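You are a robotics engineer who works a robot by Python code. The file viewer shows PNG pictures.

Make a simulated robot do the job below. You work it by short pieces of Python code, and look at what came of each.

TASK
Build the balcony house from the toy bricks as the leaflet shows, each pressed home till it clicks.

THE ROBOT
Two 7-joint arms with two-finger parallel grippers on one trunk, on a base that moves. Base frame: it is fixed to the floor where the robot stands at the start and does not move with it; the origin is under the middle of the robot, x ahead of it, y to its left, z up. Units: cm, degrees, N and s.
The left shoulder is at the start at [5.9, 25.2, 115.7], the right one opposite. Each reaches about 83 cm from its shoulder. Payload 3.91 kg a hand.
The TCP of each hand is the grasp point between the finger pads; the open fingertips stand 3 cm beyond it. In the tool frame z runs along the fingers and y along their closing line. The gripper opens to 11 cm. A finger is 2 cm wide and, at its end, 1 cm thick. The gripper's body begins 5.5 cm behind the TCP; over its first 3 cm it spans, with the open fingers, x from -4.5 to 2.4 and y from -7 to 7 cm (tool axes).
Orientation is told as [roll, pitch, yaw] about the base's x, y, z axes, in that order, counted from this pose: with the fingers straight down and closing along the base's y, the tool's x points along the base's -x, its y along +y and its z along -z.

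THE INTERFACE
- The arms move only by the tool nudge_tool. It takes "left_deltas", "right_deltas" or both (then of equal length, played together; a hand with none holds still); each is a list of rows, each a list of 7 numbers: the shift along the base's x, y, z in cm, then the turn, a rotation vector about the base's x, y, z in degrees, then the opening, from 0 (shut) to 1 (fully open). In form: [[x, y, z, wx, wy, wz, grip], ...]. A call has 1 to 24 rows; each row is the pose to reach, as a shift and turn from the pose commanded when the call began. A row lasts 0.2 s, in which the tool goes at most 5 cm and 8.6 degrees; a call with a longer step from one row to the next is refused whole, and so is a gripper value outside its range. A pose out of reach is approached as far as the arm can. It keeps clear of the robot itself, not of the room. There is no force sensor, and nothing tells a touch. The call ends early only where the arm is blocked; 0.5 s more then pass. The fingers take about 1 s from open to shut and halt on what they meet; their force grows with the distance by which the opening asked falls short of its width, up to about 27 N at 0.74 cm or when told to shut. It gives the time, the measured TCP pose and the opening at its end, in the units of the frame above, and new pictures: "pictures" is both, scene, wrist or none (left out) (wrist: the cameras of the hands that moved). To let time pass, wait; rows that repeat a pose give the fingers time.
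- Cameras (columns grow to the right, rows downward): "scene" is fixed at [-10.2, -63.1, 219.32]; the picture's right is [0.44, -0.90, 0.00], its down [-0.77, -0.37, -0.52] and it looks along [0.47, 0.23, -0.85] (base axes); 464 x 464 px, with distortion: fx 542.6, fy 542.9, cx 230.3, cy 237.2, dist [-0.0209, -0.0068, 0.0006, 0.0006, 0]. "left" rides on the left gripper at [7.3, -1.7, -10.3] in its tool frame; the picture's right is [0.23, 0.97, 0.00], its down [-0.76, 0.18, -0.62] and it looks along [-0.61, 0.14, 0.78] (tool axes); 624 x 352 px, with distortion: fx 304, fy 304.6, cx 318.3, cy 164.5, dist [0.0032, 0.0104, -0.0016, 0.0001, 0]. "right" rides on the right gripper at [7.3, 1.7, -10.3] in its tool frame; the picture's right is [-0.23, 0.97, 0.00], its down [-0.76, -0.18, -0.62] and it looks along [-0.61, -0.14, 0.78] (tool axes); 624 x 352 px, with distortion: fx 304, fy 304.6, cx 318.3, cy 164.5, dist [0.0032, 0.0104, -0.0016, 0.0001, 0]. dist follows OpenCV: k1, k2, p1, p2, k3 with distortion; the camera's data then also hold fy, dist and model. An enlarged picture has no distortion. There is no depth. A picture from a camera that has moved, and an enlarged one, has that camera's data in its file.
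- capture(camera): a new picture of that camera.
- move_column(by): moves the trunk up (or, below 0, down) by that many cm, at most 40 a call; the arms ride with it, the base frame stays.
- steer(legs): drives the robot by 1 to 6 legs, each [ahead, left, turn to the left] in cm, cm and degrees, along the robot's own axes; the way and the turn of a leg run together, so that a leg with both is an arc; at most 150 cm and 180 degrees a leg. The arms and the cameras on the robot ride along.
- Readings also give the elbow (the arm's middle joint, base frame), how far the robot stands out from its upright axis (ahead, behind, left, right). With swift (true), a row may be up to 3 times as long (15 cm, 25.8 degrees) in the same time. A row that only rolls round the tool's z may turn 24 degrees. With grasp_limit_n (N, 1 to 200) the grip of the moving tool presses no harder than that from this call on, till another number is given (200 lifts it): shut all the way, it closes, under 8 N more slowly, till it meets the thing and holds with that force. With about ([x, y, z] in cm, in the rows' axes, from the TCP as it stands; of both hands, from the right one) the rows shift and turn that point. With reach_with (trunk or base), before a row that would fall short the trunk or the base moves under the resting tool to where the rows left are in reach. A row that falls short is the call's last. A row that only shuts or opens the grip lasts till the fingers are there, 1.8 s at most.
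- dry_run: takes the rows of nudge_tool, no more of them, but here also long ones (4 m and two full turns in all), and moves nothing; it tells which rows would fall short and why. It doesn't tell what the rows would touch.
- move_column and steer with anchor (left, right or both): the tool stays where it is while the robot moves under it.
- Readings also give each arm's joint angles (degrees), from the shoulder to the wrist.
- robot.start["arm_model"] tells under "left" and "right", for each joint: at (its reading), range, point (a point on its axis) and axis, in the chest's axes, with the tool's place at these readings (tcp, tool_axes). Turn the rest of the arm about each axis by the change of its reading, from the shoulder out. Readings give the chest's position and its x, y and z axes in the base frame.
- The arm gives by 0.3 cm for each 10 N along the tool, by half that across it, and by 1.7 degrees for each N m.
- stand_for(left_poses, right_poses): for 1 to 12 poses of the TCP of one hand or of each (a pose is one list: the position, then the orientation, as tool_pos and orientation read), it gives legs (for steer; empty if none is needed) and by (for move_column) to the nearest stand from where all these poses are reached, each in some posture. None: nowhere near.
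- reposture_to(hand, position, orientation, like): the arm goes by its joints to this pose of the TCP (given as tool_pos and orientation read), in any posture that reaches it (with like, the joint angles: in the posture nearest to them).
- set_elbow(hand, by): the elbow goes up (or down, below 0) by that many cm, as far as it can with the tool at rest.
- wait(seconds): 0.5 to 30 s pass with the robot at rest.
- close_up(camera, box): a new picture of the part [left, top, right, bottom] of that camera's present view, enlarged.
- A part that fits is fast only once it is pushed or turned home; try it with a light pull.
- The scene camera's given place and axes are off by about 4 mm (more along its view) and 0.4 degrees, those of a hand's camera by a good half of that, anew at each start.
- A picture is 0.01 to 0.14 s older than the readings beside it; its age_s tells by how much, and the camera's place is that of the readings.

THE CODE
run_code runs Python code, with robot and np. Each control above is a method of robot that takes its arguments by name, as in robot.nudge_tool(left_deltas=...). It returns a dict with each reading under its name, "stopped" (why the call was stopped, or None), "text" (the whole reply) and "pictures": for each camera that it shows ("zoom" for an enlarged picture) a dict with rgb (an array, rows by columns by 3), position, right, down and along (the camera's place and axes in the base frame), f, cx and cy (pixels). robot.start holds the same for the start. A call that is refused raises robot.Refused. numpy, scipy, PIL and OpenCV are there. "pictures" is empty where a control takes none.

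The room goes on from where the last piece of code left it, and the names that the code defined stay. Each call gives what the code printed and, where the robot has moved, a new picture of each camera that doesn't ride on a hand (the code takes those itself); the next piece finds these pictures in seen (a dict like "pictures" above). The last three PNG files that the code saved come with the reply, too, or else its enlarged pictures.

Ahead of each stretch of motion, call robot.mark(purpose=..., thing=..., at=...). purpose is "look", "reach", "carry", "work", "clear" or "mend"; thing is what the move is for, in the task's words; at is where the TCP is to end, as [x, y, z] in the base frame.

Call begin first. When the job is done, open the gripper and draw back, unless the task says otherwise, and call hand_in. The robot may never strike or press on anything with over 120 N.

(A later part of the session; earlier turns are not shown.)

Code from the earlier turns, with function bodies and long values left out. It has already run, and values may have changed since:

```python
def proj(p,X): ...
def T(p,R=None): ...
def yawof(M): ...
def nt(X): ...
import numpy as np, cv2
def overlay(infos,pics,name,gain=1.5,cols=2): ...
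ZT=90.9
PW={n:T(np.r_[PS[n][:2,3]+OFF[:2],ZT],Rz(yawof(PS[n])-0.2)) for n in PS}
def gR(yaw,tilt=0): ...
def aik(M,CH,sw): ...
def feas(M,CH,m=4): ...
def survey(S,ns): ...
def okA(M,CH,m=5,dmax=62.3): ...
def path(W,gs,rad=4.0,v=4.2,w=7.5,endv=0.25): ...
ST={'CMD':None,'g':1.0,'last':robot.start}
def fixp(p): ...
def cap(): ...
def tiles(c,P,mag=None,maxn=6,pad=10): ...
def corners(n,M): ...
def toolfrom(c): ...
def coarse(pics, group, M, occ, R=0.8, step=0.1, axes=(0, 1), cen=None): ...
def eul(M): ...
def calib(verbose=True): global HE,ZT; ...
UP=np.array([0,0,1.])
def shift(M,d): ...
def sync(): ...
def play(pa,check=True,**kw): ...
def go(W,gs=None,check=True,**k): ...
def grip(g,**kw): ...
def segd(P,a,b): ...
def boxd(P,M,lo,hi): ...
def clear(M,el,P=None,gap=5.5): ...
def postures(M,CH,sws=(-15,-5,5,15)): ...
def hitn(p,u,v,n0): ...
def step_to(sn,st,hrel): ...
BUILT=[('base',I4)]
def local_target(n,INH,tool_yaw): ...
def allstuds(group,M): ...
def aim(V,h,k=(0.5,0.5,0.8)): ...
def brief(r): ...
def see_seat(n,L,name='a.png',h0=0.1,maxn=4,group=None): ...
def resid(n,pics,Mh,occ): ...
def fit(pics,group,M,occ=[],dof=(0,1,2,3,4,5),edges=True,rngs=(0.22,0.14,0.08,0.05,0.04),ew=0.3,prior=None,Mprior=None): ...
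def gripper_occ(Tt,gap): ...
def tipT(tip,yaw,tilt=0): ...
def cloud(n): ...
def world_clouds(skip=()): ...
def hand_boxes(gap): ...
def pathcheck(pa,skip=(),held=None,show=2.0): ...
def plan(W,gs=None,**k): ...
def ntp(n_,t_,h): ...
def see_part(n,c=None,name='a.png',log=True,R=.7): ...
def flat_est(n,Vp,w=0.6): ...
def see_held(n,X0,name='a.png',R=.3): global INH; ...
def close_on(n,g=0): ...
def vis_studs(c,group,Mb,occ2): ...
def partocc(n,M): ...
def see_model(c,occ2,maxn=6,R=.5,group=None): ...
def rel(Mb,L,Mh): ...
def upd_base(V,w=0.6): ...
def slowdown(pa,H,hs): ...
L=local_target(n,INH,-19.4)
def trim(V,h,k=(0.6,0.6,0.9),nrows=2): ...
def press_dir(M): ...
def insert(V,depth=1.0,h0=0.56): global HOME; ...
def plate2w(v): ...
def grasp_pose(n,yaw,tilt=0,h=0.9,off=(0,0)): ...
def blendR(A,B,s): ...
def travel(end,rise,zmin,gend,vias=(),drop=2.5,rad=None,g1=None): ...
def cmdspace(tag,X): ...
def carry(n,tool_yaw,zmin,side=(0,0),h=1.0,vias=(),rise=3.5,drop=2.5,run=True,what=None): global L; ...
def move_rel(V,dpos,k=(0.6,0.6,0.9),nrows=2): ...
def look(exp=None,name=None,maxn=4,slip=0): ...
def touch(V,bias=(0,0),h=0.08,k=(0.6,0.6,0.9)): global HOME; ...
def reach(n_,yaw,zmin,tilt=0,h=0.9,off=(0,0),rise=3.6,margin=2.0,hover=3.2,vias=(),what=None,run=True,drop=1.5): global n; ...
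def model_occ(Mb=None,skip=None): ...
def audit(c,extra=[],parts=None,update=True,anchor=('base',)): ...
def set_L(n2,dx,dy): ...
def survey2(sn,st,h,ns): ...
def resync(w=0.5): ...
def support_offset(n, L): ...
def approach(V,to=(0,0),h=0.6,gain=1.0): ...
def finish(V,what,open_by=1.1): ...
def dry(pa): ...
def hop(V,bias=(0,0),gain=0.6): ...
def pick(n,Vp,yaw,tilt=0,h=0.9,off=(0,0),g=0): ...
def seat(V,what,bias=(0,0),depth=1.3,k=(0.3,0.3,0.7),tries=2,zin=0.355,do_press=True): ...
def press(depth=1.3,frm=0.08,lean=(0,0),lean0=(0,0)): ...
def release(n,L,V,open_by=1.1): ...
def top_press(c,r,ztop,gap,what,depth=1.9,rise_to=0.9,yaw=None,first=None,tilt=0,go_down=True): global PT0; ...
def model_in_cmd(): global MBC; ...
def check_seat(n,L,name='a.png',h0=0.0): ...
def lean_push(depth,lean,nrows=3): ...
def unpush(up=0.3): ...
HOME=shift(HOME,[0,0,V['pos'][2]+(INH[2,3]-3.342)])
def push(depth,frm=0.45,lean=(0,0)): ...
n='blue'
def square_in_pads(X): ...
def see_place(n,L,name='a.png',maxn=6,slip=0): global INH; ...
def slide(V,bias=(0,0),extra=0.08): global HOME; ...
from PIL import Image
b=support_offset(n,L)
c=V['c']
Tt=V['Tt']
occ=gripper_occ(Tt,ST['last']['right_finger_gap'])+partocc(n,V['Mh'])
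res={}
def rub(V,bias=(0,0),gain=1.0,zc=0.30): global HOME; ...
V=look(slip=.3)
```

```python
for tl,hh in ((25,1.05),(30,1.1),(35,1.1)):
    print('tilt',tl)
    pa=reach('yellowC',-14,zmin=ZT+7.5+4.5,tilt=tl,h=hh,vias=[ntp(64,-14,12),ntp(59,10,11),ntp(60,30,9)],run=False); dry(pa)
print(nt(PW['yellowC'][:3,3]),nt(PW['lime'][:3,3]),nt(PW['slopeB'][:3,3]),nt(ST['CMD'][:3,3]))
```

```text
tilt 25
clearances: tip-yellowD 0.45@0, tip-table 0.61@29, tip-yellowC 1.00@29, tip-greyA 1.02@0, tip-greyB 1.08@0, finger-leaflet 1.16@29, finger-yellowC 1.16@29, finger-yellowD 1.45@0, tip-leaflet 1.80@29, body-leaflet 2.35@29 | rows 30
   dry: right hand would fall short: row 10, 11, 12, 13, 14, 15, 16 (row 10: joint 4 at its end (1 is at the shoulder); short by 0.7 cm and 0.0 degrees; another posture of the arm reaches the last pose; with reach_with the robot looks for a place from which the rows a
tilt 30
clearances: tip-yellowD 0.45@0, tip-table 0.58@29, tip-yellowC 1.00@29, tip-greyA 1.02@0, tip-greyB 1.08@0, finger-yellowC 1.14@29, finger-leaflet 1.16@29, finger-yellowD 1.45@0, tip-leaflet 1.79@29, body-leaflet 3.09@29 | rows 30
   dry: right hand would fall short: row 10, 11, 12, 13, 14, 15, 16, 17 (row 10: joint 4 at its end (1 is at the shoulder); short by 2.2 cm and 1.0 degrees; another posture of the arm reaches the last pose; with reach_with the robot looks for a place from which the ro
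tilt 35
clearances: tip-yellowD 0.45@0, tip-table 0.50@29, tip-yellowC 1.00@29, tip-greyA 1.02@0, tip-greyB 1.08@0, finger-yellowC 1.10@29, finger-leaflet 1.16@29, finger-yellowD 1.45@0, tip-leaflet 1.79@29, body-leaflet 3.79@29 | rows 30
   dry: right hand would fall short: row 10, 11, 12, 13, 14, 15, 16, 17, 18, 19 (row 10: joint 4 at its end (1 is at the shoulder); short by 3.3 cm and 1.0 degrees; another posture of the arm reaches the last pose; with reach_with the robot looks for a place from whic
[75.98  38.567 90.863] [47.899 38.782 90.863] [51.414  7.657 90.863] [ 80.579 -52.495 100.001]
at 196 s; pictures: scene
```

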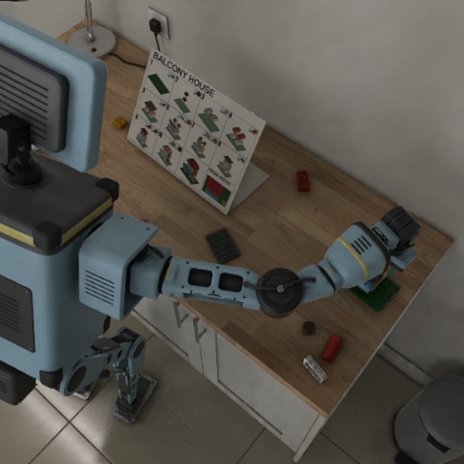

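```python
def travel(end,rise,zmin,gend,vias=(),drop=2.5,rad=None,g1=None):
    """rise straight, cross at TCP height >= zmin, come down straight on end; vias are points or poses"""
    C=ST['CMD']; a=shift(C,[0,0,max(rise,zmin-C[2,3])]); b=shift(end,[0,0,max(drop,zmin-end[2,3])])
    vs=[np.array(v_,float) for v_ in vias]
    pts=[a[:3,3]]+[v_[:3,3] if v_.ndim==2 else v_ for v_ in vs]+[b[:3,3]]; s=np.r_[0,np.cumsum(np.linalg.norm(np.diff(pts,axis=0),axis=1))]; s/=s[-1]
    W=[T(p_,blendR(C,end,si)) for p_,si in zip(pts,s)]+[end]; g0=ST['g'] if g1 is None else g1
    for i,v_ in enumerate(vs):
        if v_.ndim==2: W[i+1]=v_
    gs=[g0+(gend-g0)*si for si in s]+[gend]
    return plan(W,gs,rad=rad or [min(2.5,.5*(a[2,3]-C[2,3]))]+[10]*len(vias)+[min(2.5,.7*(b[2,3]-end[2,3]))],v=4.4,w=8.2)
def vp(n_,t_,h_,yaw,tilt): return T(ntp(n_,t_,h_),gR(yaw,tilt))
for tl,hh in ((25,1.05),(30,1.1)):
    print('tilt',tl)
    pa=reach('yellowC',-14,zmin=ZT+7.5+4.5,tilt=tl,h=hh,vias=[vp(69,-14,12,-17,6),vp(68,12,12,-15,12)],run=False); dry(pa)
    print(np.array([[*nt(p[0][:3,3])] for p in pa]).round(1)[-12:])
Mb_=audit(cap(),parts=['greyA','greyB','yellowB','yellowD'])
```

```text
tilt 25
clearances: tip-yellowD 0.45@0, tip-table 0.61@27, tip-yellowC 1.00@27, tip-greyA 1.02@0, tip-greyB 1.08@0, finger-leaflet 1.16@27, finger-yellowC 1.16@27, finger-yellowD 1.45@0, tip-leaflet 1.48@23, body-leaflet 2.35@27 | rows 28
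   dry: every row is in reach
[[ 68.4   2.4 102.9]
 [ 68.4   6.6 102.9]
 [ 68.6  10.8 102.9]
 [ 69.1  15.  102.9]
 [ 69.8  19.2 102.9]
 [ 70.8  23.3 102.9]
 [ 71.9  27.4 102.9]
 [ 72.9  31.5 102.9]
 [ 73.9  35.6 102.9]
 [ 74.6  38.5 101.3]
 [ 74.6  38.6  99. ]
 [ 74.6  38.6  98. ]]
tilt 30
clearances: tip-yellowD 0.45@0, tip-table 0.58@27, tip-yellowC 1.00@27, tip-greyA 1.02@0, tip-greyB 1.08@0, finger-yellowC 1.14@27, finger-leaflet 1.16@27, finger-yellowD 1.45@0, tip-leaflet 1.59@23, body-leaflet 3.09@27 | rows 28
   dry: every row is in reach
[[ 68.4   2.4 102.9]
 [ 68.4   6.6 102.9]
 [ 68.6  10.9 102.9]
 [ 69.1  15.1 102.9]
 [ 69.8  19.2 102.9]
 [ 70.7  23.4 102.9]
 [ 71.7  27.5 102.9]
 [ 72.7  31.6 102.9]
 [ 73.7  35.7 102.9]
 [ 74.4  38.5 101.3]
 [ 74.4  38.6  99. ]
 [ 74.4  38.6  97.9]]
anchor [  -0.071    0.241 -108.914] 8 0.16 [0.001 0.002 0.005 0.051 0.046 0.018]
  greyA    studs 6 top [-0.028 -0.008  0.016] rot [-0.509  0.033  0.047] 0.19 sd z 0.004
  greyB    studs 5 top [-0.026  0.002 -0.009] rot [-0.22  -0.197 -0.007] 0.23 sd z 0.006
  yellowB  studs 4 top [-0.039  0.02  -0.038] rot [-0.094 -0.267 -0.267] 0.13 sd z 0.004
  yellowD  studs 4 top [-0.032  0.017 -0.026] rot [ 0.102 -0.128 -0.152] 0.13 sd z 0.004
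at 196 s; pictures: scene, 1171_zoom.png, 1172_zoom.png, 1173_zoom.png
```

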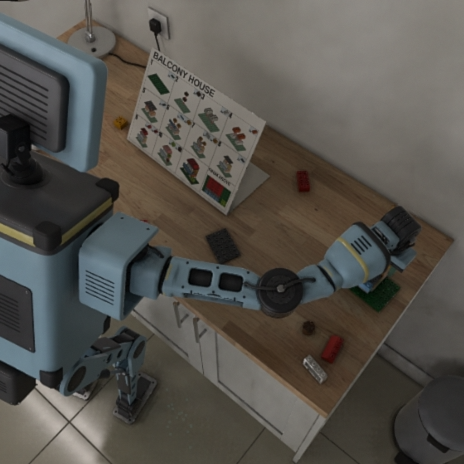

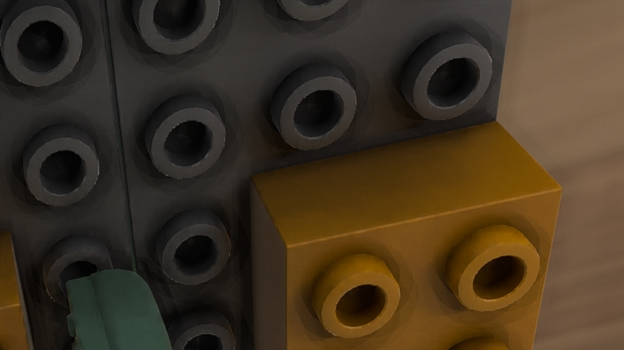

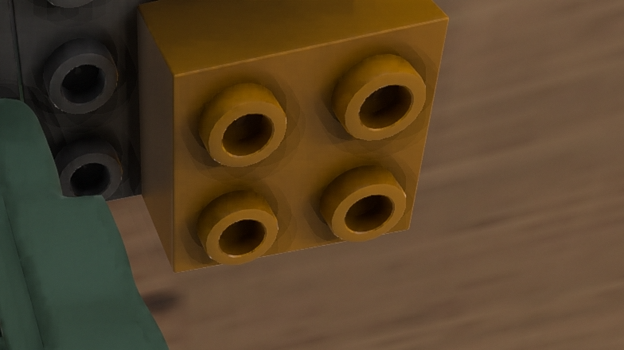

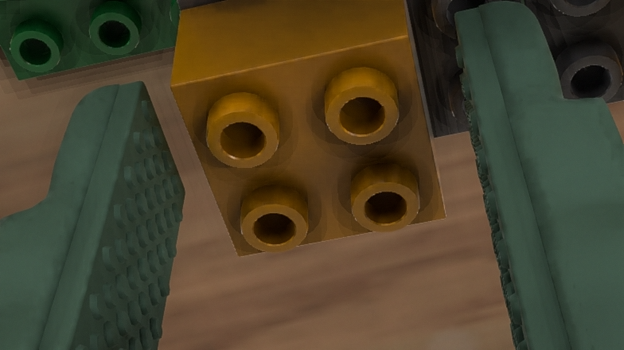

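```python
for k_,d_ in dict(greyA=(-.028,.008),greyB=(-.026,.012),yellowB=(-.036,.02),yellowD=(-.032,.022),blue=(-.03,.015)).items(): set_L(k_,*d_)
print([(k_,np.round(L_[:3,3],3)) for k_,L_ in BUILT[-5:]])
VIA_C=[vp(69,-14,12,-17,6),vp(67.5,12,11.5,-15,12),vp(66,36,10,-14,25)]
pa=reach('yellowC',-14,zmin=ZT+9,tilt=28,h=1.08,margin=1.7,vias=VIA_C,run=False); dry(pa)
print(np.array([[*nt(p[0][:3,3])] for p in pa]).round(1))
```

```text
[('greyA', array([0.772, 0.008, 4.48 ])), ('greyB', array([-4.026,  0.012,  4.48 ])), ('blue', array([-1.63 , -3.985,  5.12 ])), ('yellowB', array([-4.836,  3.22 ,  5.12 ])), ('yellowD', array([1.568, 3.222, 5.12 ]))]
clearances: tip-yellowD 0.48@0, tip-table 0.59@27, tip-yellowC 0.85@27, finger-yellowC 1.02@27, tip-greyA 1.03@0, tip-greyB 1.10@0, finger-leaflet 1.31@27, finger-yellowD 1.48@0, tip-leaflet 1.88@24, body-leaflet 2.80@27 | rows 28
   dry: every row is in reach
[[ 80.6 -52.5 101.5]
 [ 80.1 -51.  103.6]
 [ 78.9 -46.9 103.5]
 [ 77.7 -42.8 103.4]
 [ 76.4 -38.7 103.3]
 [ 75.2 -34.6 103.3]
 [ 73.9 -30.5 103.2]
 [ 72.7 -26.3 103.1]
 [ 71.5 -22.2 103. ]
 [ 70.4 -18.  102.9]
 [ 69.6 -13.8 102.9]
 [ 68.9  -9.6 102.8]
 [ 68.5  -5.3 102.7]
 [ 68.3  -1.  102.6]
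 [ 68.    3.3 102.5]
 [ 67.8   7.6 102.4]
 [ 67.5  11.9 102.3]
 [ 67.2  16.1 102.1]
 [ 67.   20.4 101.8]
 [ 66.7  24.7 101.6]
 [ 66.5  29.  101.3]
 [ 67.   33.2 101. ]
 [ 69.2  36.8 100.5]
 [ 72.6  38.  100.1]
 [ 74.5  38.6  99. ]
 [ 74.5  38.6  97.9]]
at 196 s; pictures: scene
```

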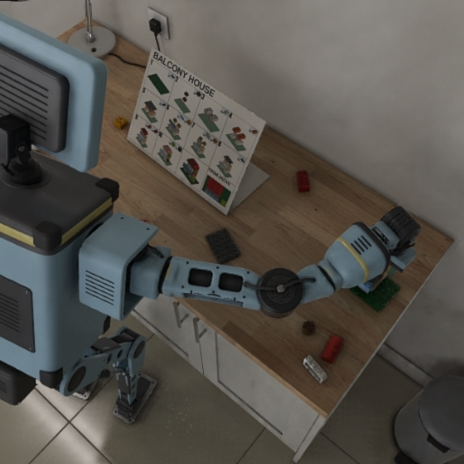

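```python
print(nt(np.array(ST['last']['left_tool_pos'])))
Gp,w=grasp_pose('yellowC',-14,28,1.08)
robot.mark(purpose='reach',thing='yellow 2x2 brick (step 7)',at=Gp[:3,3].tolist())
play(pa[:23]); rest=pa[23:]; n='yellowC'
c=cap(); 
img=c['rgb'].copy() if isinstance(c,dict) and 'rgb' in c else None
print(type(c), c.keys() if isinstance(c,dict) else '')
Vp=see_part('yellowC',c=c,name='b.png')
import cv2
Wd=world_clouds(()); P=Wd['leaflet']
try:
    uv=proj(c,P)
    for u,v in uv[::3]:
        if 0<=u<624 and 0<=v<352: img[int(v),int(u)]=(255,0,0)
except Exception as e: print(repr(e))
Image.fromarray(img).resize((1248,704)).save('a.png')
```

```text
[ 45.981  67.355 114.85 ]
t 201.9 stop None | tcp [76.01, 19.32, 100.41] [0.1, -26.3, -14.4] gap 4.88 q [118, -12, -92, 74, 68, -94, 100] elbow [62.85, -9.05, 117.71] chest [29.15, 6.04, 117.03]
   tcp-cmd [-0.075  0.351 -0.084] rows 23
<class 'dict'> dict_keys(['position', 'right', 'down', 'along', 'f', 'cx', 'cy', 'fy', 'dist', 'model', 'age_s', 'rgb', 'raw'])
yellowC score 0.36 d [ 0.056 -0.125  0.043] rp [0.061 0.133] dyaw -0.01 144 0.2 | in tool [-2.079  1.386 11.651]
at 202 s; pictures: scene, b.png, a.png
```

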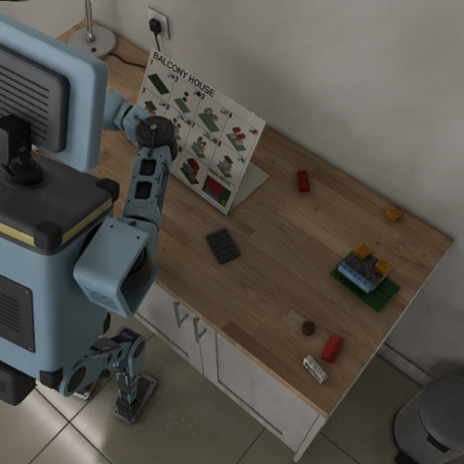

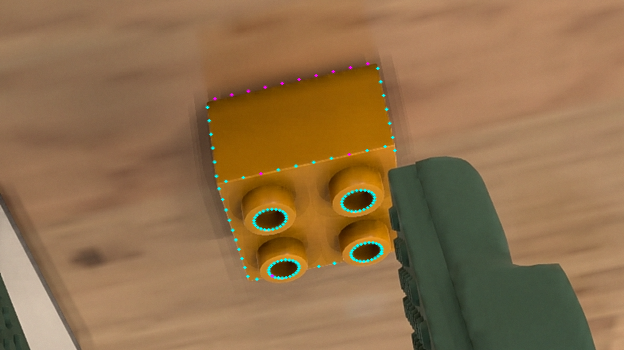

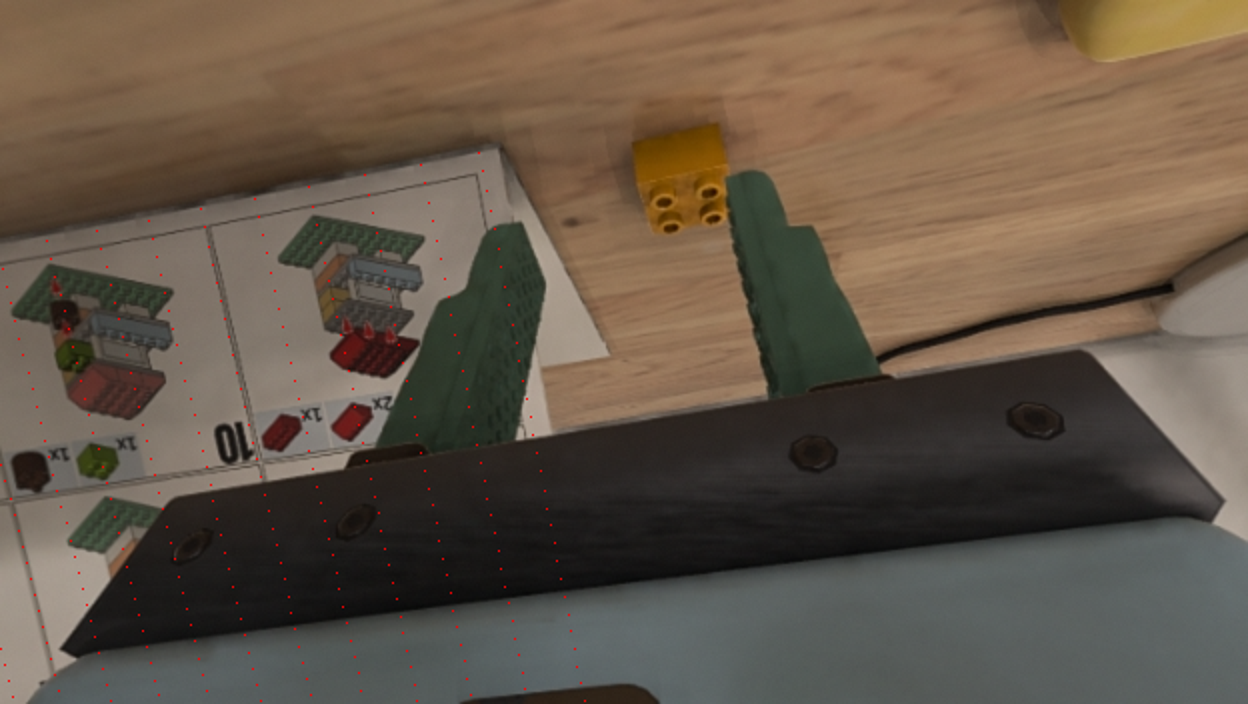

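```python
def onplane(c,u,v,z):
    d=np.array(c['along'])+(u-c['cx'])/c['f']*np.array(c['right'])+(v-c['cy'])/c['f']*np.array(c['down']); p=np.array(c['position']); return p+d*(z-p[2])/d[2]
print('corner',nt(onplane(c,499/2,147/2,ZT+.1)),'foot far',nt(onplane(c,609/2,355/2,ZT+.1)),'yellow thing',nt(onplane(c,1095/2,58/2,ZT+3)))
PP=np.array([nt(p) for p in P]); print(PP.min(0),PP.max(0)); print(PP[(PP[:,2]<ZT+1)][:,:2].max(0))
PW['yellowC']=flat_est('yellowC',Vp); print(nt(PW['yellowC'][:3,3]),yawof(PW['yellowC']))
```

```text
corner [73.19  32.413 90.963] foot far [92.32  31.426 90.963] yellow thing [72.288 50.17  93.863]
[71.229 -9.809 91.1  ] [ 88.198  33.183 116.993]
[73.49  33.183]
[76.034 38.501 90.863] -14.429939889757186
at 202 s; pictures: none, as the robot has not moved
```

```python
play(rest); Vp=see_part('yellowC')
pick('yellowC',Vp,-14,tilt=28,h=1.08)
VIA_Cb=[vp(66,36,10.5,-14,25),vp(67.5,12,12.5,-15,12),vp(69,-14,14,-17,8)]
pa=carry('yellowC',-19.4,zmin=ZT+8.5,vias=VIA_Cb,run=False,drop=2.5); dry(pa)
print(np.array([[*nt(p[0][:3,3])] for p in pa]).round(1))
```

```text
t 202.9 stop None | tcp [81.41, 19.32, 97.92] [0.0, -28.0, -14.5] gap 4.88 q [116, -16, -95, 60, 66, -87, 92] elbow [62.18, -7.31, 116.52] chest [29.17, 6.01, 116.98]
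   tcp-cmd [-0.211 -0.088 -0.005] rows 3
yellowC score 0.36 d [ 0.025 -0.02   0.034] rp [ 0.032 -0.075] dyaw -0.12 168 0.25 | in tool [ 1.858 -0.021  6.969]
clearances: tip-table 0.61@3, tip-yellowC 0.83@2, finger-leaflet 1.24@3, tip-leaflet 1.88@3, body-leaflet 2.77@3 | rows 4
t 204.1 stop None | tcp [81.72, 19.34, 94.88] [0.1, -28.0, -14.5] gap 4.88 q [112, -16, -96, 59, 63, -84, 92] elbow [61.99, -7.12, 114.83] chest [29.16, 6.02, 116.98]
   tcp-cmd [0.049 0.019 0.13 ] rows 4
yellowC score 0.36 d [ 0.04  -0.014  0.011] rp [ 0.01  -0.052] dyaw 0.07 171 0.23 | in tool [0.568 0.065 4.255]
   expected in tool [0.507 0.    4.104]
t 204.7 stop None | tcp [81.67, 19.3, 94.87] [0.1, -28.0, -14.5] gap 3.02 q [112, -15, -96, 60, 63, -85, 92] elbow [62.27, -7.22, 114.66] chest [29.16, 6.02, 116.98]
   tcp-cmd [-0.001 -0.021  0.12 ] rows 1
held yellowC score 0.36 in tool [ 0.543 -0.018  4.216] rp world [-0.041 -0.041] vs before [-0.025 -0.018 -0.039] [ 0.019  0.035 -0.061] 138 0.23
clearances: held-yellowB 0.57@24, held-table 0.65@0, tip-yellowB 1.31@24, tip-table 1.36@0, finger-leaflet 2.20@0, tip-leaflet 2.71@1, held-leaflet 3.13@2, body-leaflet 3.14@0 | rows 25
   dry: every row is in reach
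[[ 74.6  38.5  96.2]
 [ 74.   38.3  99. ]
 [ 70.1  37.2 100.4]
 [ 67.4  34.2 101.3]
 [ 66.6  30.1 101.8]
 [ 66.6  25.8 102.2]
 [ 66.9  21.5 102.6]
 [ 67.2  17.3 102.9]
 [ 67.4  13.  103.2]
 [ 67.7   8.7 103.5]
 [ 67.9   4.5 103.8]
 [ 68.2   0.2 104. ]
 [ 68.4  -4.1 104.3]
 [ 68.8  -8.3 104.5]
 [ 69.4 -12.6 104.7]
 [ 70.3 -16.8 104.9]
 [ 71.4 -20.9 105. ]
 [ 72.8 -25.  105.1]
 [ 74.2 -29.  105.1]
 [ 75.6 -33.1 105.2]
 [ 77.  -37.1 105.3]
 [ 78.4 -41.2 105.3]
 [ 79.5 -44.6 105.4]
 [ 80.1 -46.1 104. ]
 [ 80.1 -46.1 102.9]]
at 205 s; pictures: scene, a.png
```

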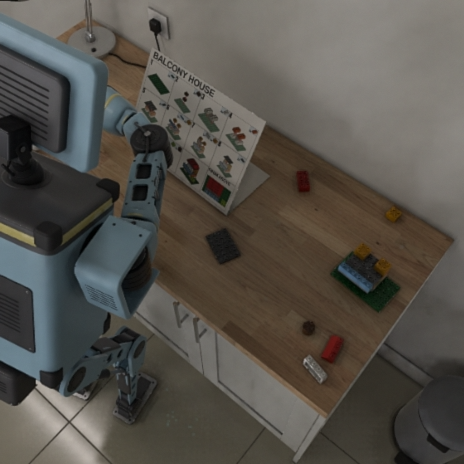

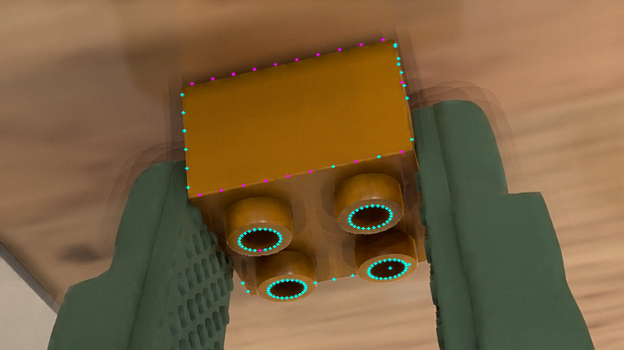

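```python
V=carry('yellowC',-19.4,zmin=ZT+8.5,vias=VIA_Cb,drop=2.5,what='yellow 2x2 brick (step 7)')
b=support_offset(n,L); print('b',b)
```

```text
clearances: held-yellowB 0.57@24, held-table 0.65@0, tip-yellowB 1.31@24, tip-table 1.36@0, finger-leaflet 2.20@0, tip-leaflet 2.71@1, held-leaflet 3.13@2, body-leaflet 3.14@0 | rows 25
t 209.9 stop None | tcp [66.41, -63.96, 103.93] [0.0, -27.9, -19.0] gap 3.02 q [107, 100, -75, 88, 87, -70, 8] elbow [28.73, -52.36, 116.69] chest [29.23, 6.05, 116.43]
   tcp-cmd [-0.124  0.141 -0.072] rows 24
t 210.6 stop None | tcp [66.58, -64.14, 102.76] [0.1, -27.8, -19.0] gap 3.02 q [106, 100, -76, 88, 87, -68, 8] elbow [29.04, -52.67, 116.82] chest [29.24, 6.04, 116.43]
   tcp-cmd [ 0.045 -0.023 -0.171] rows 1
model: d [ 0.092 -0.187 -0.073] [  -0.019    0.074 -108.866] score 0.39 studs 23 878 0.25 sd [0.001 0.001 0.006 0.006]
held: in tool [ 0.53  -0.028  4.233] moved [-0.013 -0.01   0.017] [ 0.117  0.019 -0.092] 139 0.17
HELD vs HOME: pos [ 0.032 -0.037  0.866] rot [-0.186 -0.334 -0.094]
   cmd-space yellowC model [ 63.453 -68.1    91.011] -108.88
b [-0.036  0.02 ]
at 211 s; pictures: scene, a.png
```

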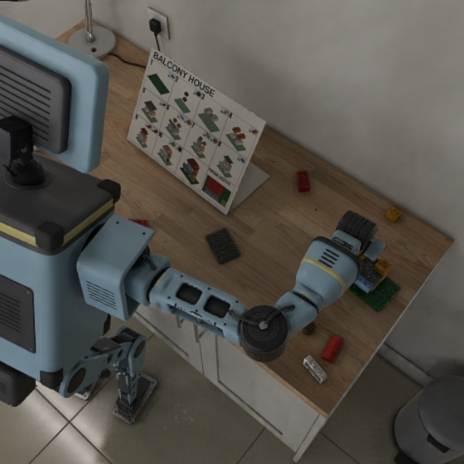

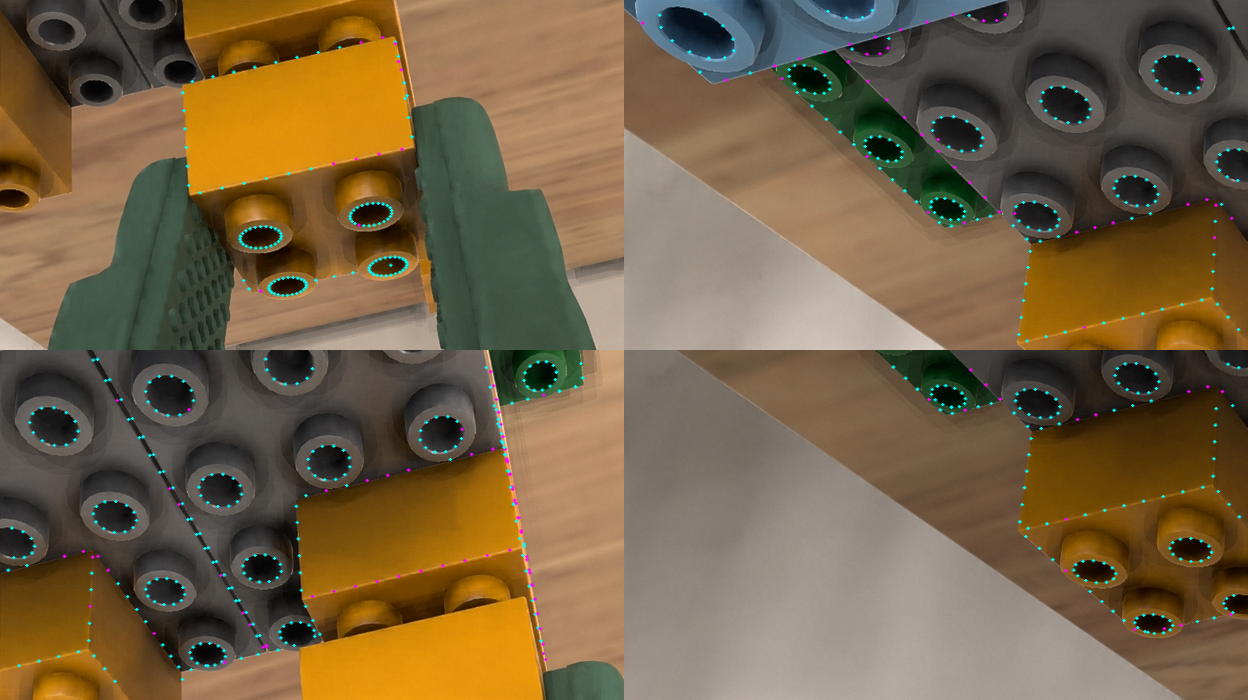

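```python
def seat(V,what,bias=(0,0),depth=1.3,k=(0.3,0.3,0.7),tries=2,zin=0.345,do_press=True):
    robot.mark(purpose='work',thing=what+': seat and press home',at=aim(V,0)[:3,3].tolist())
    touch(V,bias,k=k); V=look(np.array([*bias,0.08]))
    ent=lambda V: V['pos'][2]<zin and np.abs(V['pos'][:2]-bias).max()<0.08
    for _ in range(tries):
        if ent(V) or np.linalg.norm(V['pos'][:2]-bias)<0.06: break
        print('not entered: rub'); V=rub(V,bias,gain=.9)
    if ent(V):
        if do_press: press(depth,frm=float(ST['CMD'][2,3]-HOME[2,3])); V=look(slip=.3)
    else: print('NOT ENTERED')
    return V
V=seat(V,'yellow 2x2 brick (step 7)',bias=b,do_press=False)
```

```text
t 211.4 stop None | tcp [66.65, -64.2, 102.21] [0.1, -27.9, -19.0] gap 3.02 q [106, 100, -77, 88, 87, -67, 9] elbow [29.02, -52.34, 116.66] chest [29.23, 6.05, 116.44]
   tcp-cmd [ 0.046 -0.122  0.066] rows 3
model: d [ 0.103 -0.049  0.05 ] [  -0.025    0.125 -108.597] score 0.39 studs 24 845 0.27 sd [0.001 0.001 0.006 0.006]
held: in tool [ 0.522 -0.028  4.244] moved [-0.008 -0.     0.011] [ 0.016 -0.007  0.027] 141 0.16
HELD vs HOME: pos [-0.02   0.077  0.315] rot [-0.125 -0.347 -0.369]
   cmd-space yellowC model [ 63.437 -68.083  90.761] -108.57
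   >>> move error [0.016 0.057 0.235]
at 211 s; pictures: scene, a.png
```

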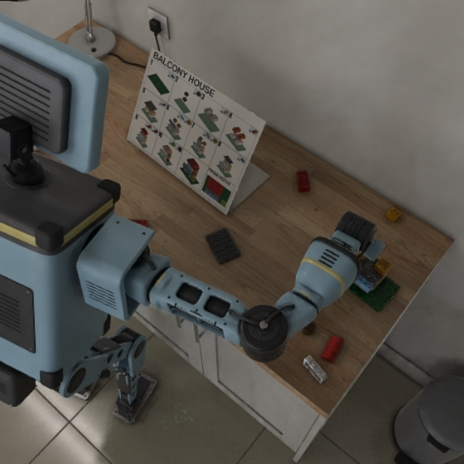

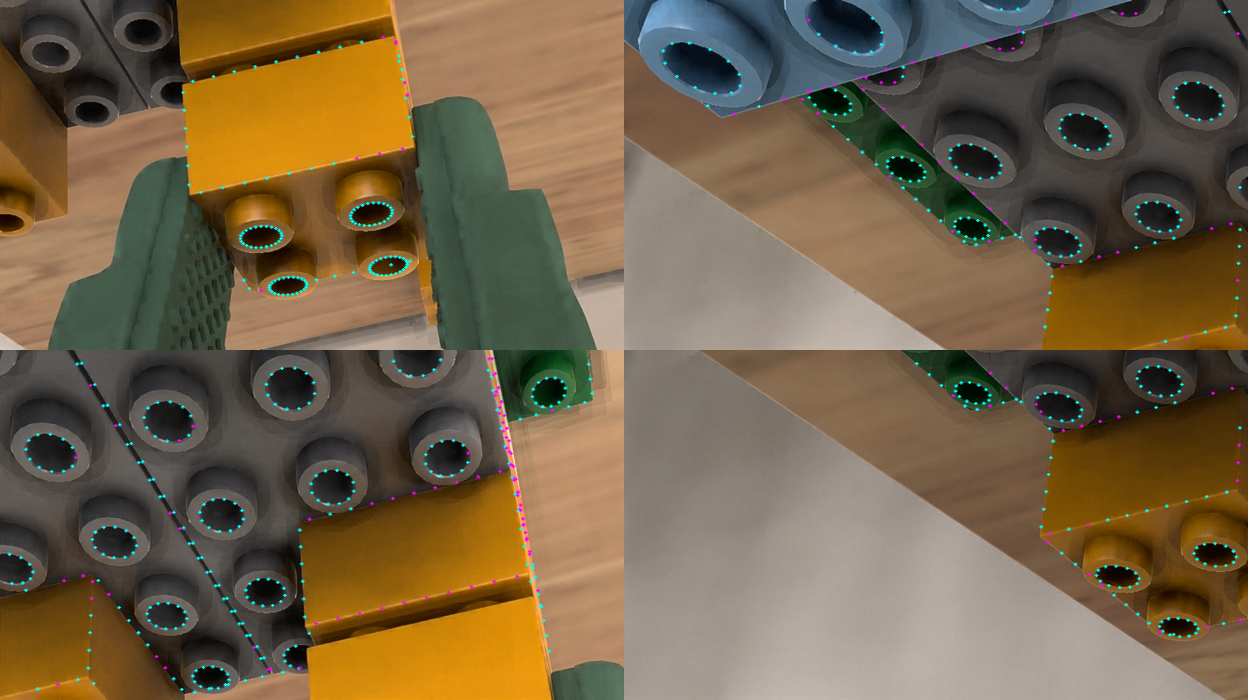

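```python
def press_dir(M):
    z=M[:3,2]; f=-UP; d=0.5*f+0.5*z*(z@f); d=d/abs(d[2]); d[:2]*=0.7; return d
press(1.05,frm=.08); V=look(slip=.3)
finish(V,'yellow 2x2 brick (step 7)')
```

```text
t 212.4 stop None | tcp [66.66, -64.17, 101.89] [-0.1, -28.4, -19.0] gap 3.02 q [105, 100, -77, 88, 87, -65, 9] elbow [28.68, -52.65, 116.83] chest [29.22, 6.08, 116.43]
   tcp-cmd [-0.106 -0.038  0.876] rows 4
model: d [-0.066  0.049 -0.075] [  -0.036    0.193 -108.776] score 0.39 studs 26 974 0.26 sd [0.001 0.001 0.007 0.007]
held: in tool [ 0.533 -0.029  4.229] moved [ 0.011 -0.    -0.015] [-0.085  0.057 -0.048] 125 0.2
HELD vs HOME: pos [-0.023  0.062 -0.023] rot [ 0.376 -0.294 -0.368]
   cmd-space yellowC model [ 63.535 -68.126  90.008] -108.49
t 213.8 stop None | tcp [66.73, -63.97, 102.08] [0.3, -28.1, -19.3] gap 4.25 q [105, 100, -77, 88, 88, -66, 9] elbow [28.69, -52.41, 116.69] chest [29.29, 6.06, 116.36]
   tcp-cmd [0.118 0.111 0.068] rows 4
model: d [0.044 0.229 0.029] [  -0.001    0.272 -108.653] score 0.39 studs 25 805 0.27 sd [0.001 0.001 0.006 0.006]
SEAT yellowC pos [-0.032  0.039 -0.013] rot [ 0.052 -0.04  -0.303] 149 0.18 | tips vs stud tops -1.06
at 214 s; pictures: scene, a.png
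```

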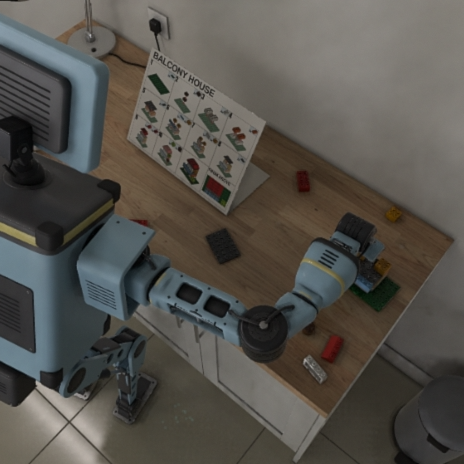

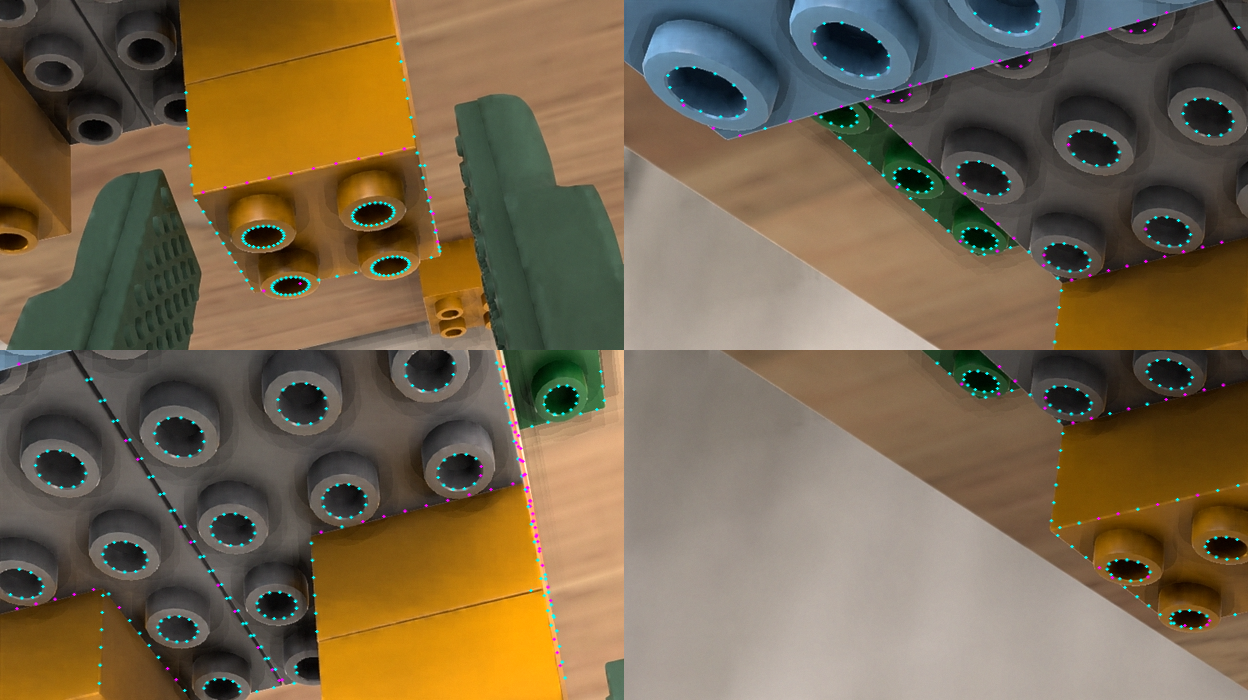

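```python
print(yawof(PW['window']), nt(PW['window'][:3,3]))
pa=reach('window',-26.8,zmin=ZT+9.4+4.0,tilt=0,h=1.1,hover=3.6,rise=3.0,run=False); dry(pa)
print(np.array([[*nt(p[0][:3,3])] for p in pa]).round(1))
```

```text
-116.99372335139131 [ 49.266 -54.336  90.863]
clearances: tip-yellowC 0.48@0, tip-window 1.00@12, finger-window 1.00@13, tip-table 1.10@13, tip-yellowB 1.38@0 | rows 14
   dry: every row is in reach
[[ 80.1 -46.1 103.4]
 [ 78.5 -46.5 105. ]
 [ 74.6 -47.6 104.9]
 [ 70.7 -48.6 104.8]
 [ 66.8 -49.6 104.7]
 [ 62.9 -50.7 104.6]
 [ 59.  -51.7 104.5]
 [ 55.1 -52.8 104.4]
 [ 51.2 -53.8 104.3]
 [ 49.3 -54.3 101.9]
 [ 49.3 -54.3  99.7]
 [ 49.3 -54.3  98.7]]
at 214 s; pictures: scene
```

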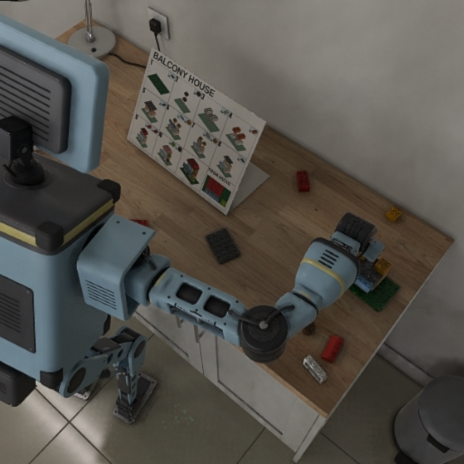

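```python
Vp=reach('window',-26.8,zmin=ZT+9.4+4.0,tilt=0,h=1.1,hover=3.6,rise=3.0,what='window (step 7)')
c=Vp['c']; Image.fromarray(c['rgb']).resize((1248,704)).save('b.png')
```

```text
clearances: tip-yellowC 0.48@0, tip-window 1.00@12, finger-window 1.00@13, tip-table 1.10@13, tip-yellowB 1.38@0 | rows 14
t 216.8 stop None | tcp [34.55, -64.85, 98.54] [0.0, 0.0, -26.7] gap 8.35 q [107, 134, -86, 100, 95, -87, -7] elbow [10.61, -45.29, 119.09] chest [29.21, 6.02, 116.58]
   tcp-cmd [-0.107 -0.209 -0.173] rows 12
window score 0.36 d [0.127 0.052 0.045] rp [ 0.188 -0.061] dyaw -0.09 193 0.19 | in tool [-0.098  0.254  7.755]
at 217 s; pictures: scene, a.png, b.png
```

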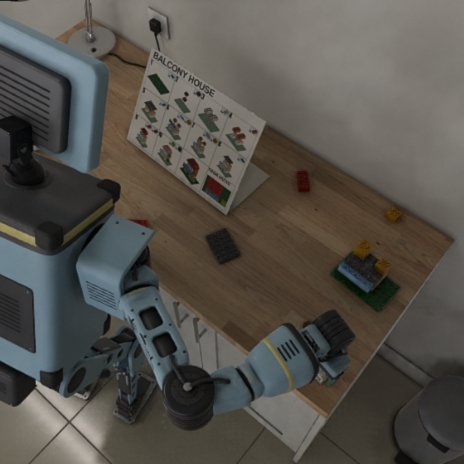

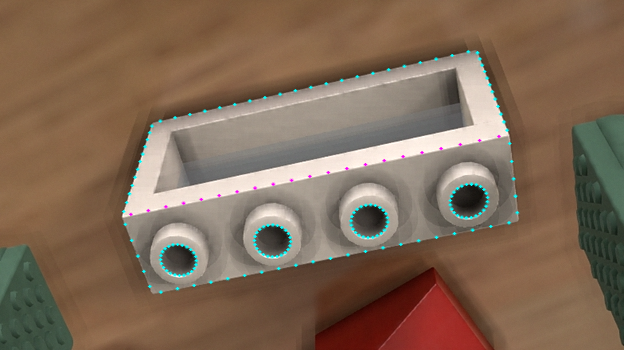

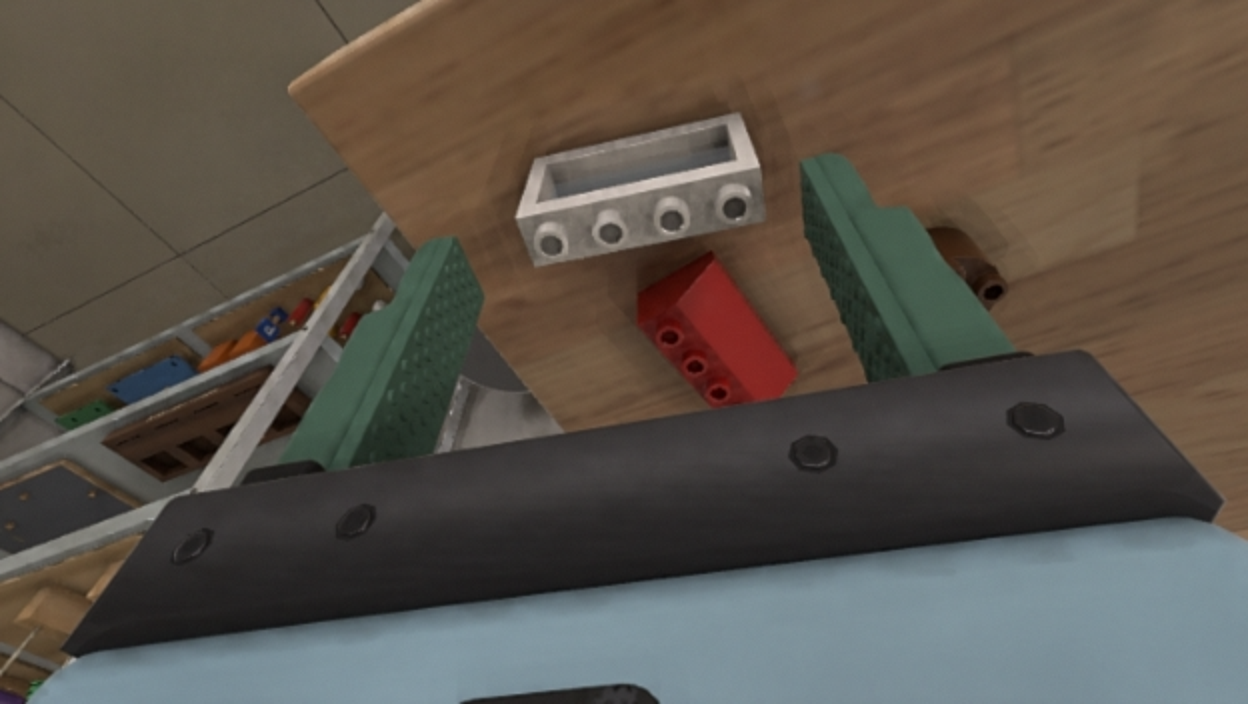

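```python
pick('window',Vp,-26.8,tilt=0,h=1.1)
pa=carry('window',-19.4,zmin=ZT+7.5+6.0,run=False,drop=2.5); dry(pa)
print(np.array([[*nt(p[0][:3,3])] for p in pa]).round(1))
```

```text
clearances: tip-window 0.95@1, finger-window 0.99@3 | rows 5
t 218.3 stop None | tcp [34.81, -64.7, 95.28] [-0.1, -0.1, -27.3] gap 8.35 q [109, 133, -91, 100, 93, -83, -6] elbow [10.69, -45.41, 117.55] chest [29.23, 5.95, 116.37]
   tcp-cmd [ 0.082 -0.096  0.1  ] rows 5
window score 0.38 d [ 0.058 -0.042  0.013] rp [ 0.133 -0.023] dyaw 0.04 386 0.18 | in tool [-0.046  0.094  4.451]
   expected in tool [ 0.   -0.    4.25]
t 219.3 stop None | tcp [34.79, -64.68, 95.28] [-0.1, -0.1, -27.3] gap 6.31 q [109, 133, -91, 100, 93, -83, -6] elbow [10.69, -45.41, 117.55] chest [29.23, 5.95, 116.37]
   tcp-cmd [ 0.062 -0.076  0.1  ] rows 1
held window score 0.38 in tool [-0.07  -0.006  4.458] rp world [0.019 0.105] vs before [-0.024 -0.006  0.008] [-0.133  0.111 -0.005] 354 0.18
clearances: held-table 0.55@0, held-greyA 0.57@11, held-greyB 0.57@11, held-orangeA 1.21@11, held-orangeB 1.21@11, tip-blue 1.32@11, finger-yellowC 1.33@11, held-blue 1.43@10, tip-yellowC 1.44@11, tip-yellowB 1.47@11 | rows 12
   dry: every row is in reach
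[[ 49.3 -54.3  96.6]
 [ 49.3 -54.3  99.3]
 [ 49.6 -54.2 103.3]
 [ 53.2 -53.6 104.4]
 [ 57.1 -52.8 104.4]
 [ 61.1 -52.1 104.4]
 [ 65.  -51.3 104.4]
 [ 69.  -50.6 104.4]
 [ 72.9 -49.8 104.4]
 [ 76.2 -49.2 104.2]
 [ 77.3 -49.  102.5]
 [ 77.3 -49.  101.5]]
at 219 s; pictures: scene, a.png
```

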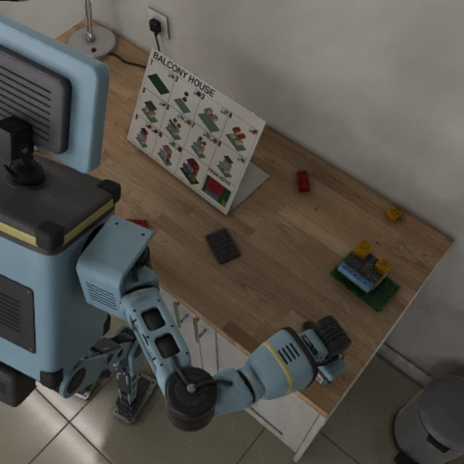

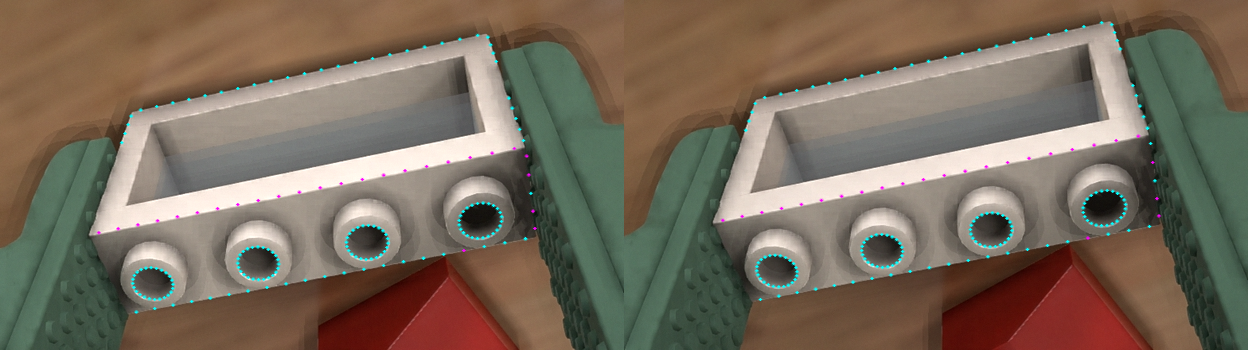

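```python
V=carry('window',-19.4,zmin=ZT+7.5+6.0,drop=2.5,what='window (step 7)')
b=support_offset(n,L); print('b',b)
```

```text
clearances: held-table 0.55@0, held-greyA 0.57@11, held-greyB 0.57@11, held-orangeA 1.21@11, held-orangeB 1.21@11, tip-blue 1.32@11, finger-yellowC 1.33@11, held-blue 1.43@10, tip-yellowC 1.44@11, tip-yellowB 1.47@11 | rows 12
t 222.1 stop None | tcp [63.14, -66.28, 101.58] [-0.1, 0.0, -19.0] gap 6.31 q [94, 86, -58, 65, 84, -100, -3] elbow [36.27, -52.36, 115.32] chest [29.21, 5.96, 116.59]
   tcp-cmd [-0.003 -0.021  0.128] rows 12
model: d [-0.092 -0.059  0.025] [  -0.002    0.221 -108.74 ] score 0.38 studs 29 1156 0.25 sd [0.001 0.001 0.006 0.004]
held: in tool [-0.078 -0.009  4.459] moved [-0.008 -0.002  0.001] [ 0.033 -0.014  0.003] 354 0.31
HELD vs HOME: pos [-0.116  0.115  1.169] rot [ 0.027 -0.076 -0.149]
   cmd-space window model [ 63.307 -68.146  90.703] -108.53
b [-0.027  0.01 ]
at 222 s; pictures: scene, a.png
```

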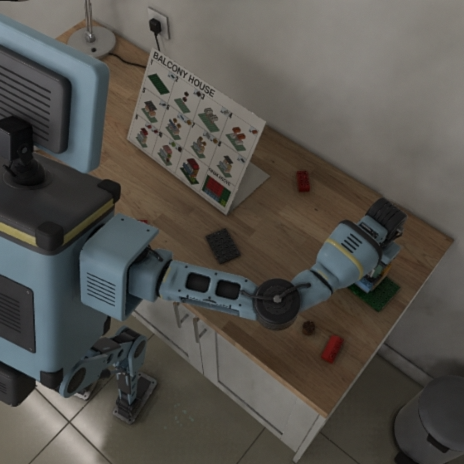

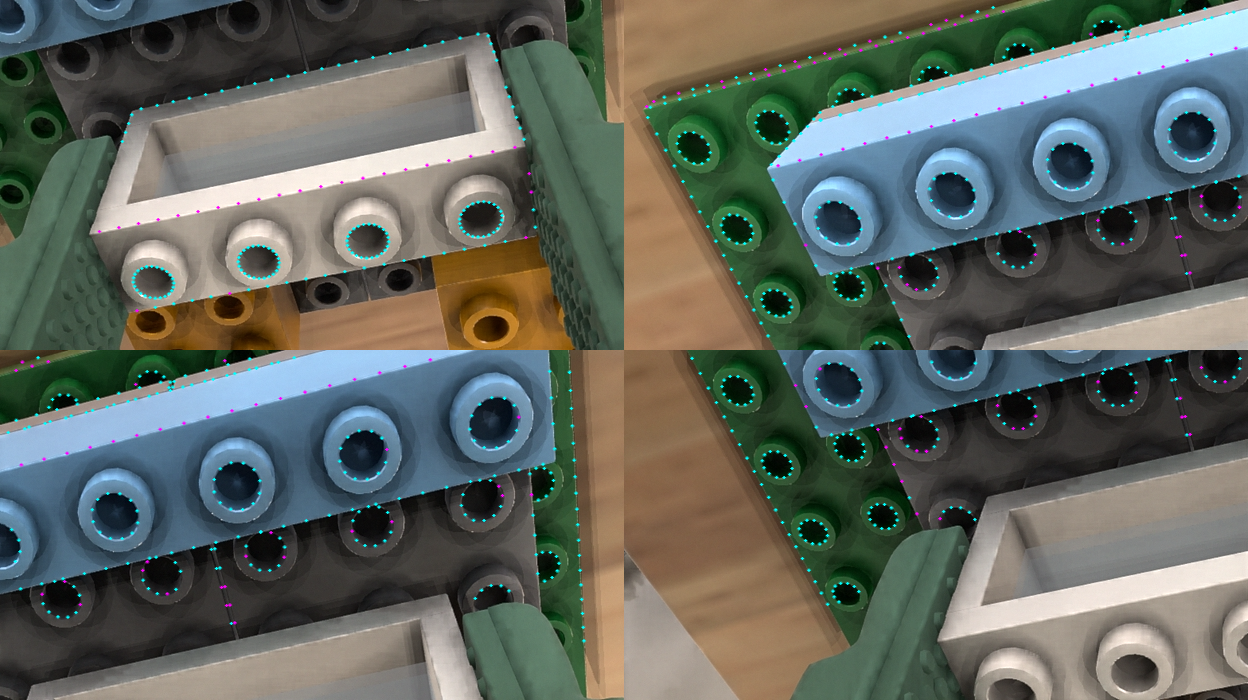

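```python
V=seat(V,'window (step 7)',bias=b,do_press=False)
```

```text
t 223.2 stop None | tcp [63.07, -66.3, 100.65] [-0.1, -0.3, -19.0] gap 6.31 q [93, 87, -58, 66, 85, -98, -2] elbow [36.08, -52.25, 115.61] chest [29.18, 6.01, 116.6]
   tcp-cmd [0.054 0.008 0.287] rows 4
model: d [-0.045  0.145  0.096] [   0.078    0.266 -108.672] score 0.35 studs 35 1297 0.2 sd [0.    0.001 0.005 0.004]
held: in tool [-0.078 -0.01   4.461] moved [-0.    -0.002  0.001] [0.02  0.019 0.011] 317 0.37
HELD vs HOME: pos [-0.025  0.039  0.293] rot [ 0.184 -0.162 -0.083]
   cmd-space window model [ 63.269 -68.119  90.483] -108.50
   >>> move error [0.002 0.029 0.213]
at 223 s; pictures: scene, a.png
```

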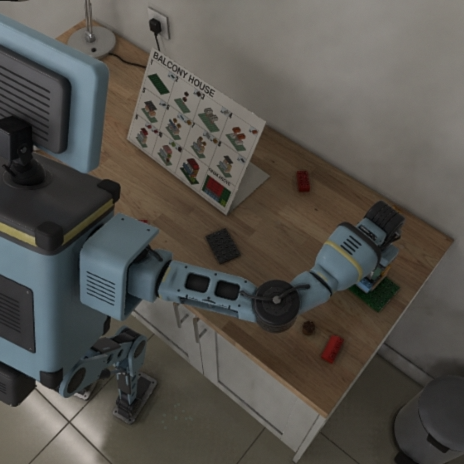

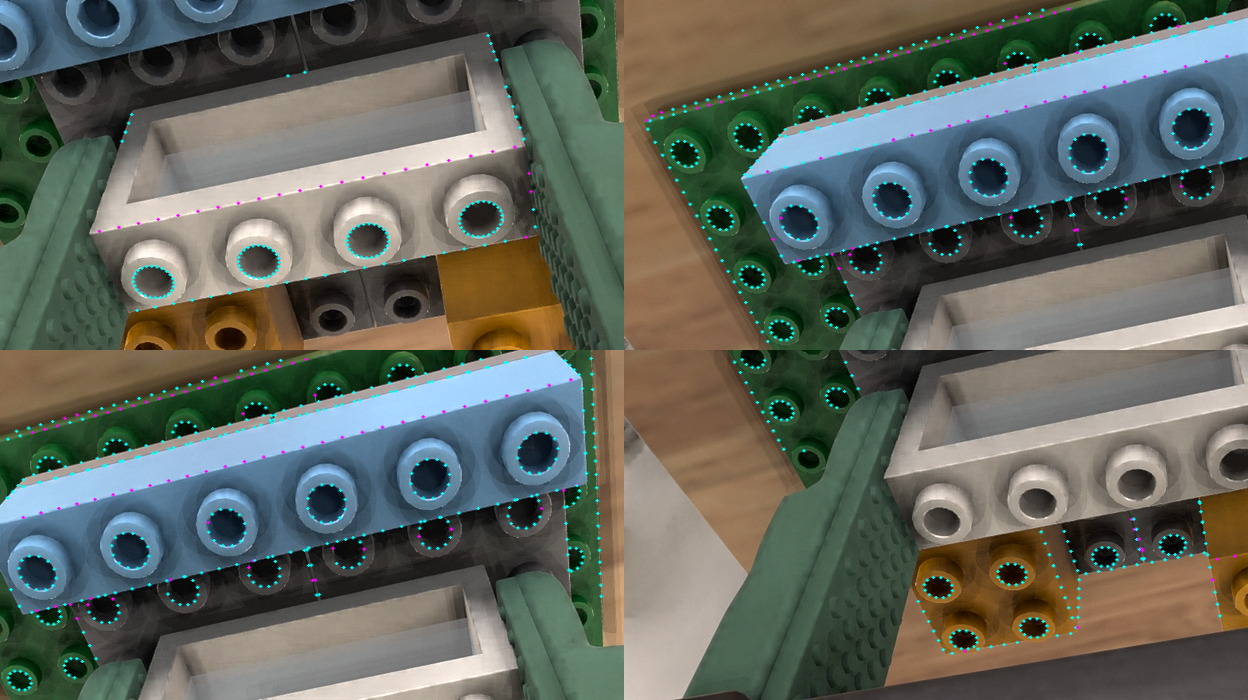

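```python
press(1.2,frm=.08); V=look(slip=.3)
finish(V,'window (step 7)')
```

```text
t 224.2 stop None | tcp [62.99, -66.13, 100.42] [-0.1, -0.6, -19.0] gap 6.31 q [92, 87, -59, 66, 85, -97, -3] elbow [35.97, -52.41, 115.55] chest [29.17, 6.25, 116.46]
   tcp-cmd [-0.025  0.179  1.337] rows 4
model: d [-0.044 -0.029  0.026] [   0.102    0.155 -108.796] score 0.36 studs 35 1483 0.2 sd [0.    0.001 0.005 0.004]
held: in tool [-0.116  0.001  4.453] moved [-0.038  0.011 -0.008] [-0.133 -0.567 -0.112] 295 0.34
HELD vs HOME: pos [-0.034  0.082 -0.024] rot [0.95  0.047 0.049]
   cmd-space window model [ 63.245 -68.119  89.528] -108.52
Traceback (most recent call last):
  File "code148", line 2, in <module>
    finish(V,'window (step 7)')
    ~~~~~~^^^^^^^^^^^^^^^^^^^^^
  File "code87", line 15, in finish
    assert V['pos'][2]<0.045 and abs(V['rot'][:2]).max()<0.8,'not home'
           ^^^^^^^^^^^^^^^^^^^^^^^^^^^^^^^^^^^^^^^^^^^^^^^^^
AssertionError: not home
at 224 s; pictures: scene, a.png
```

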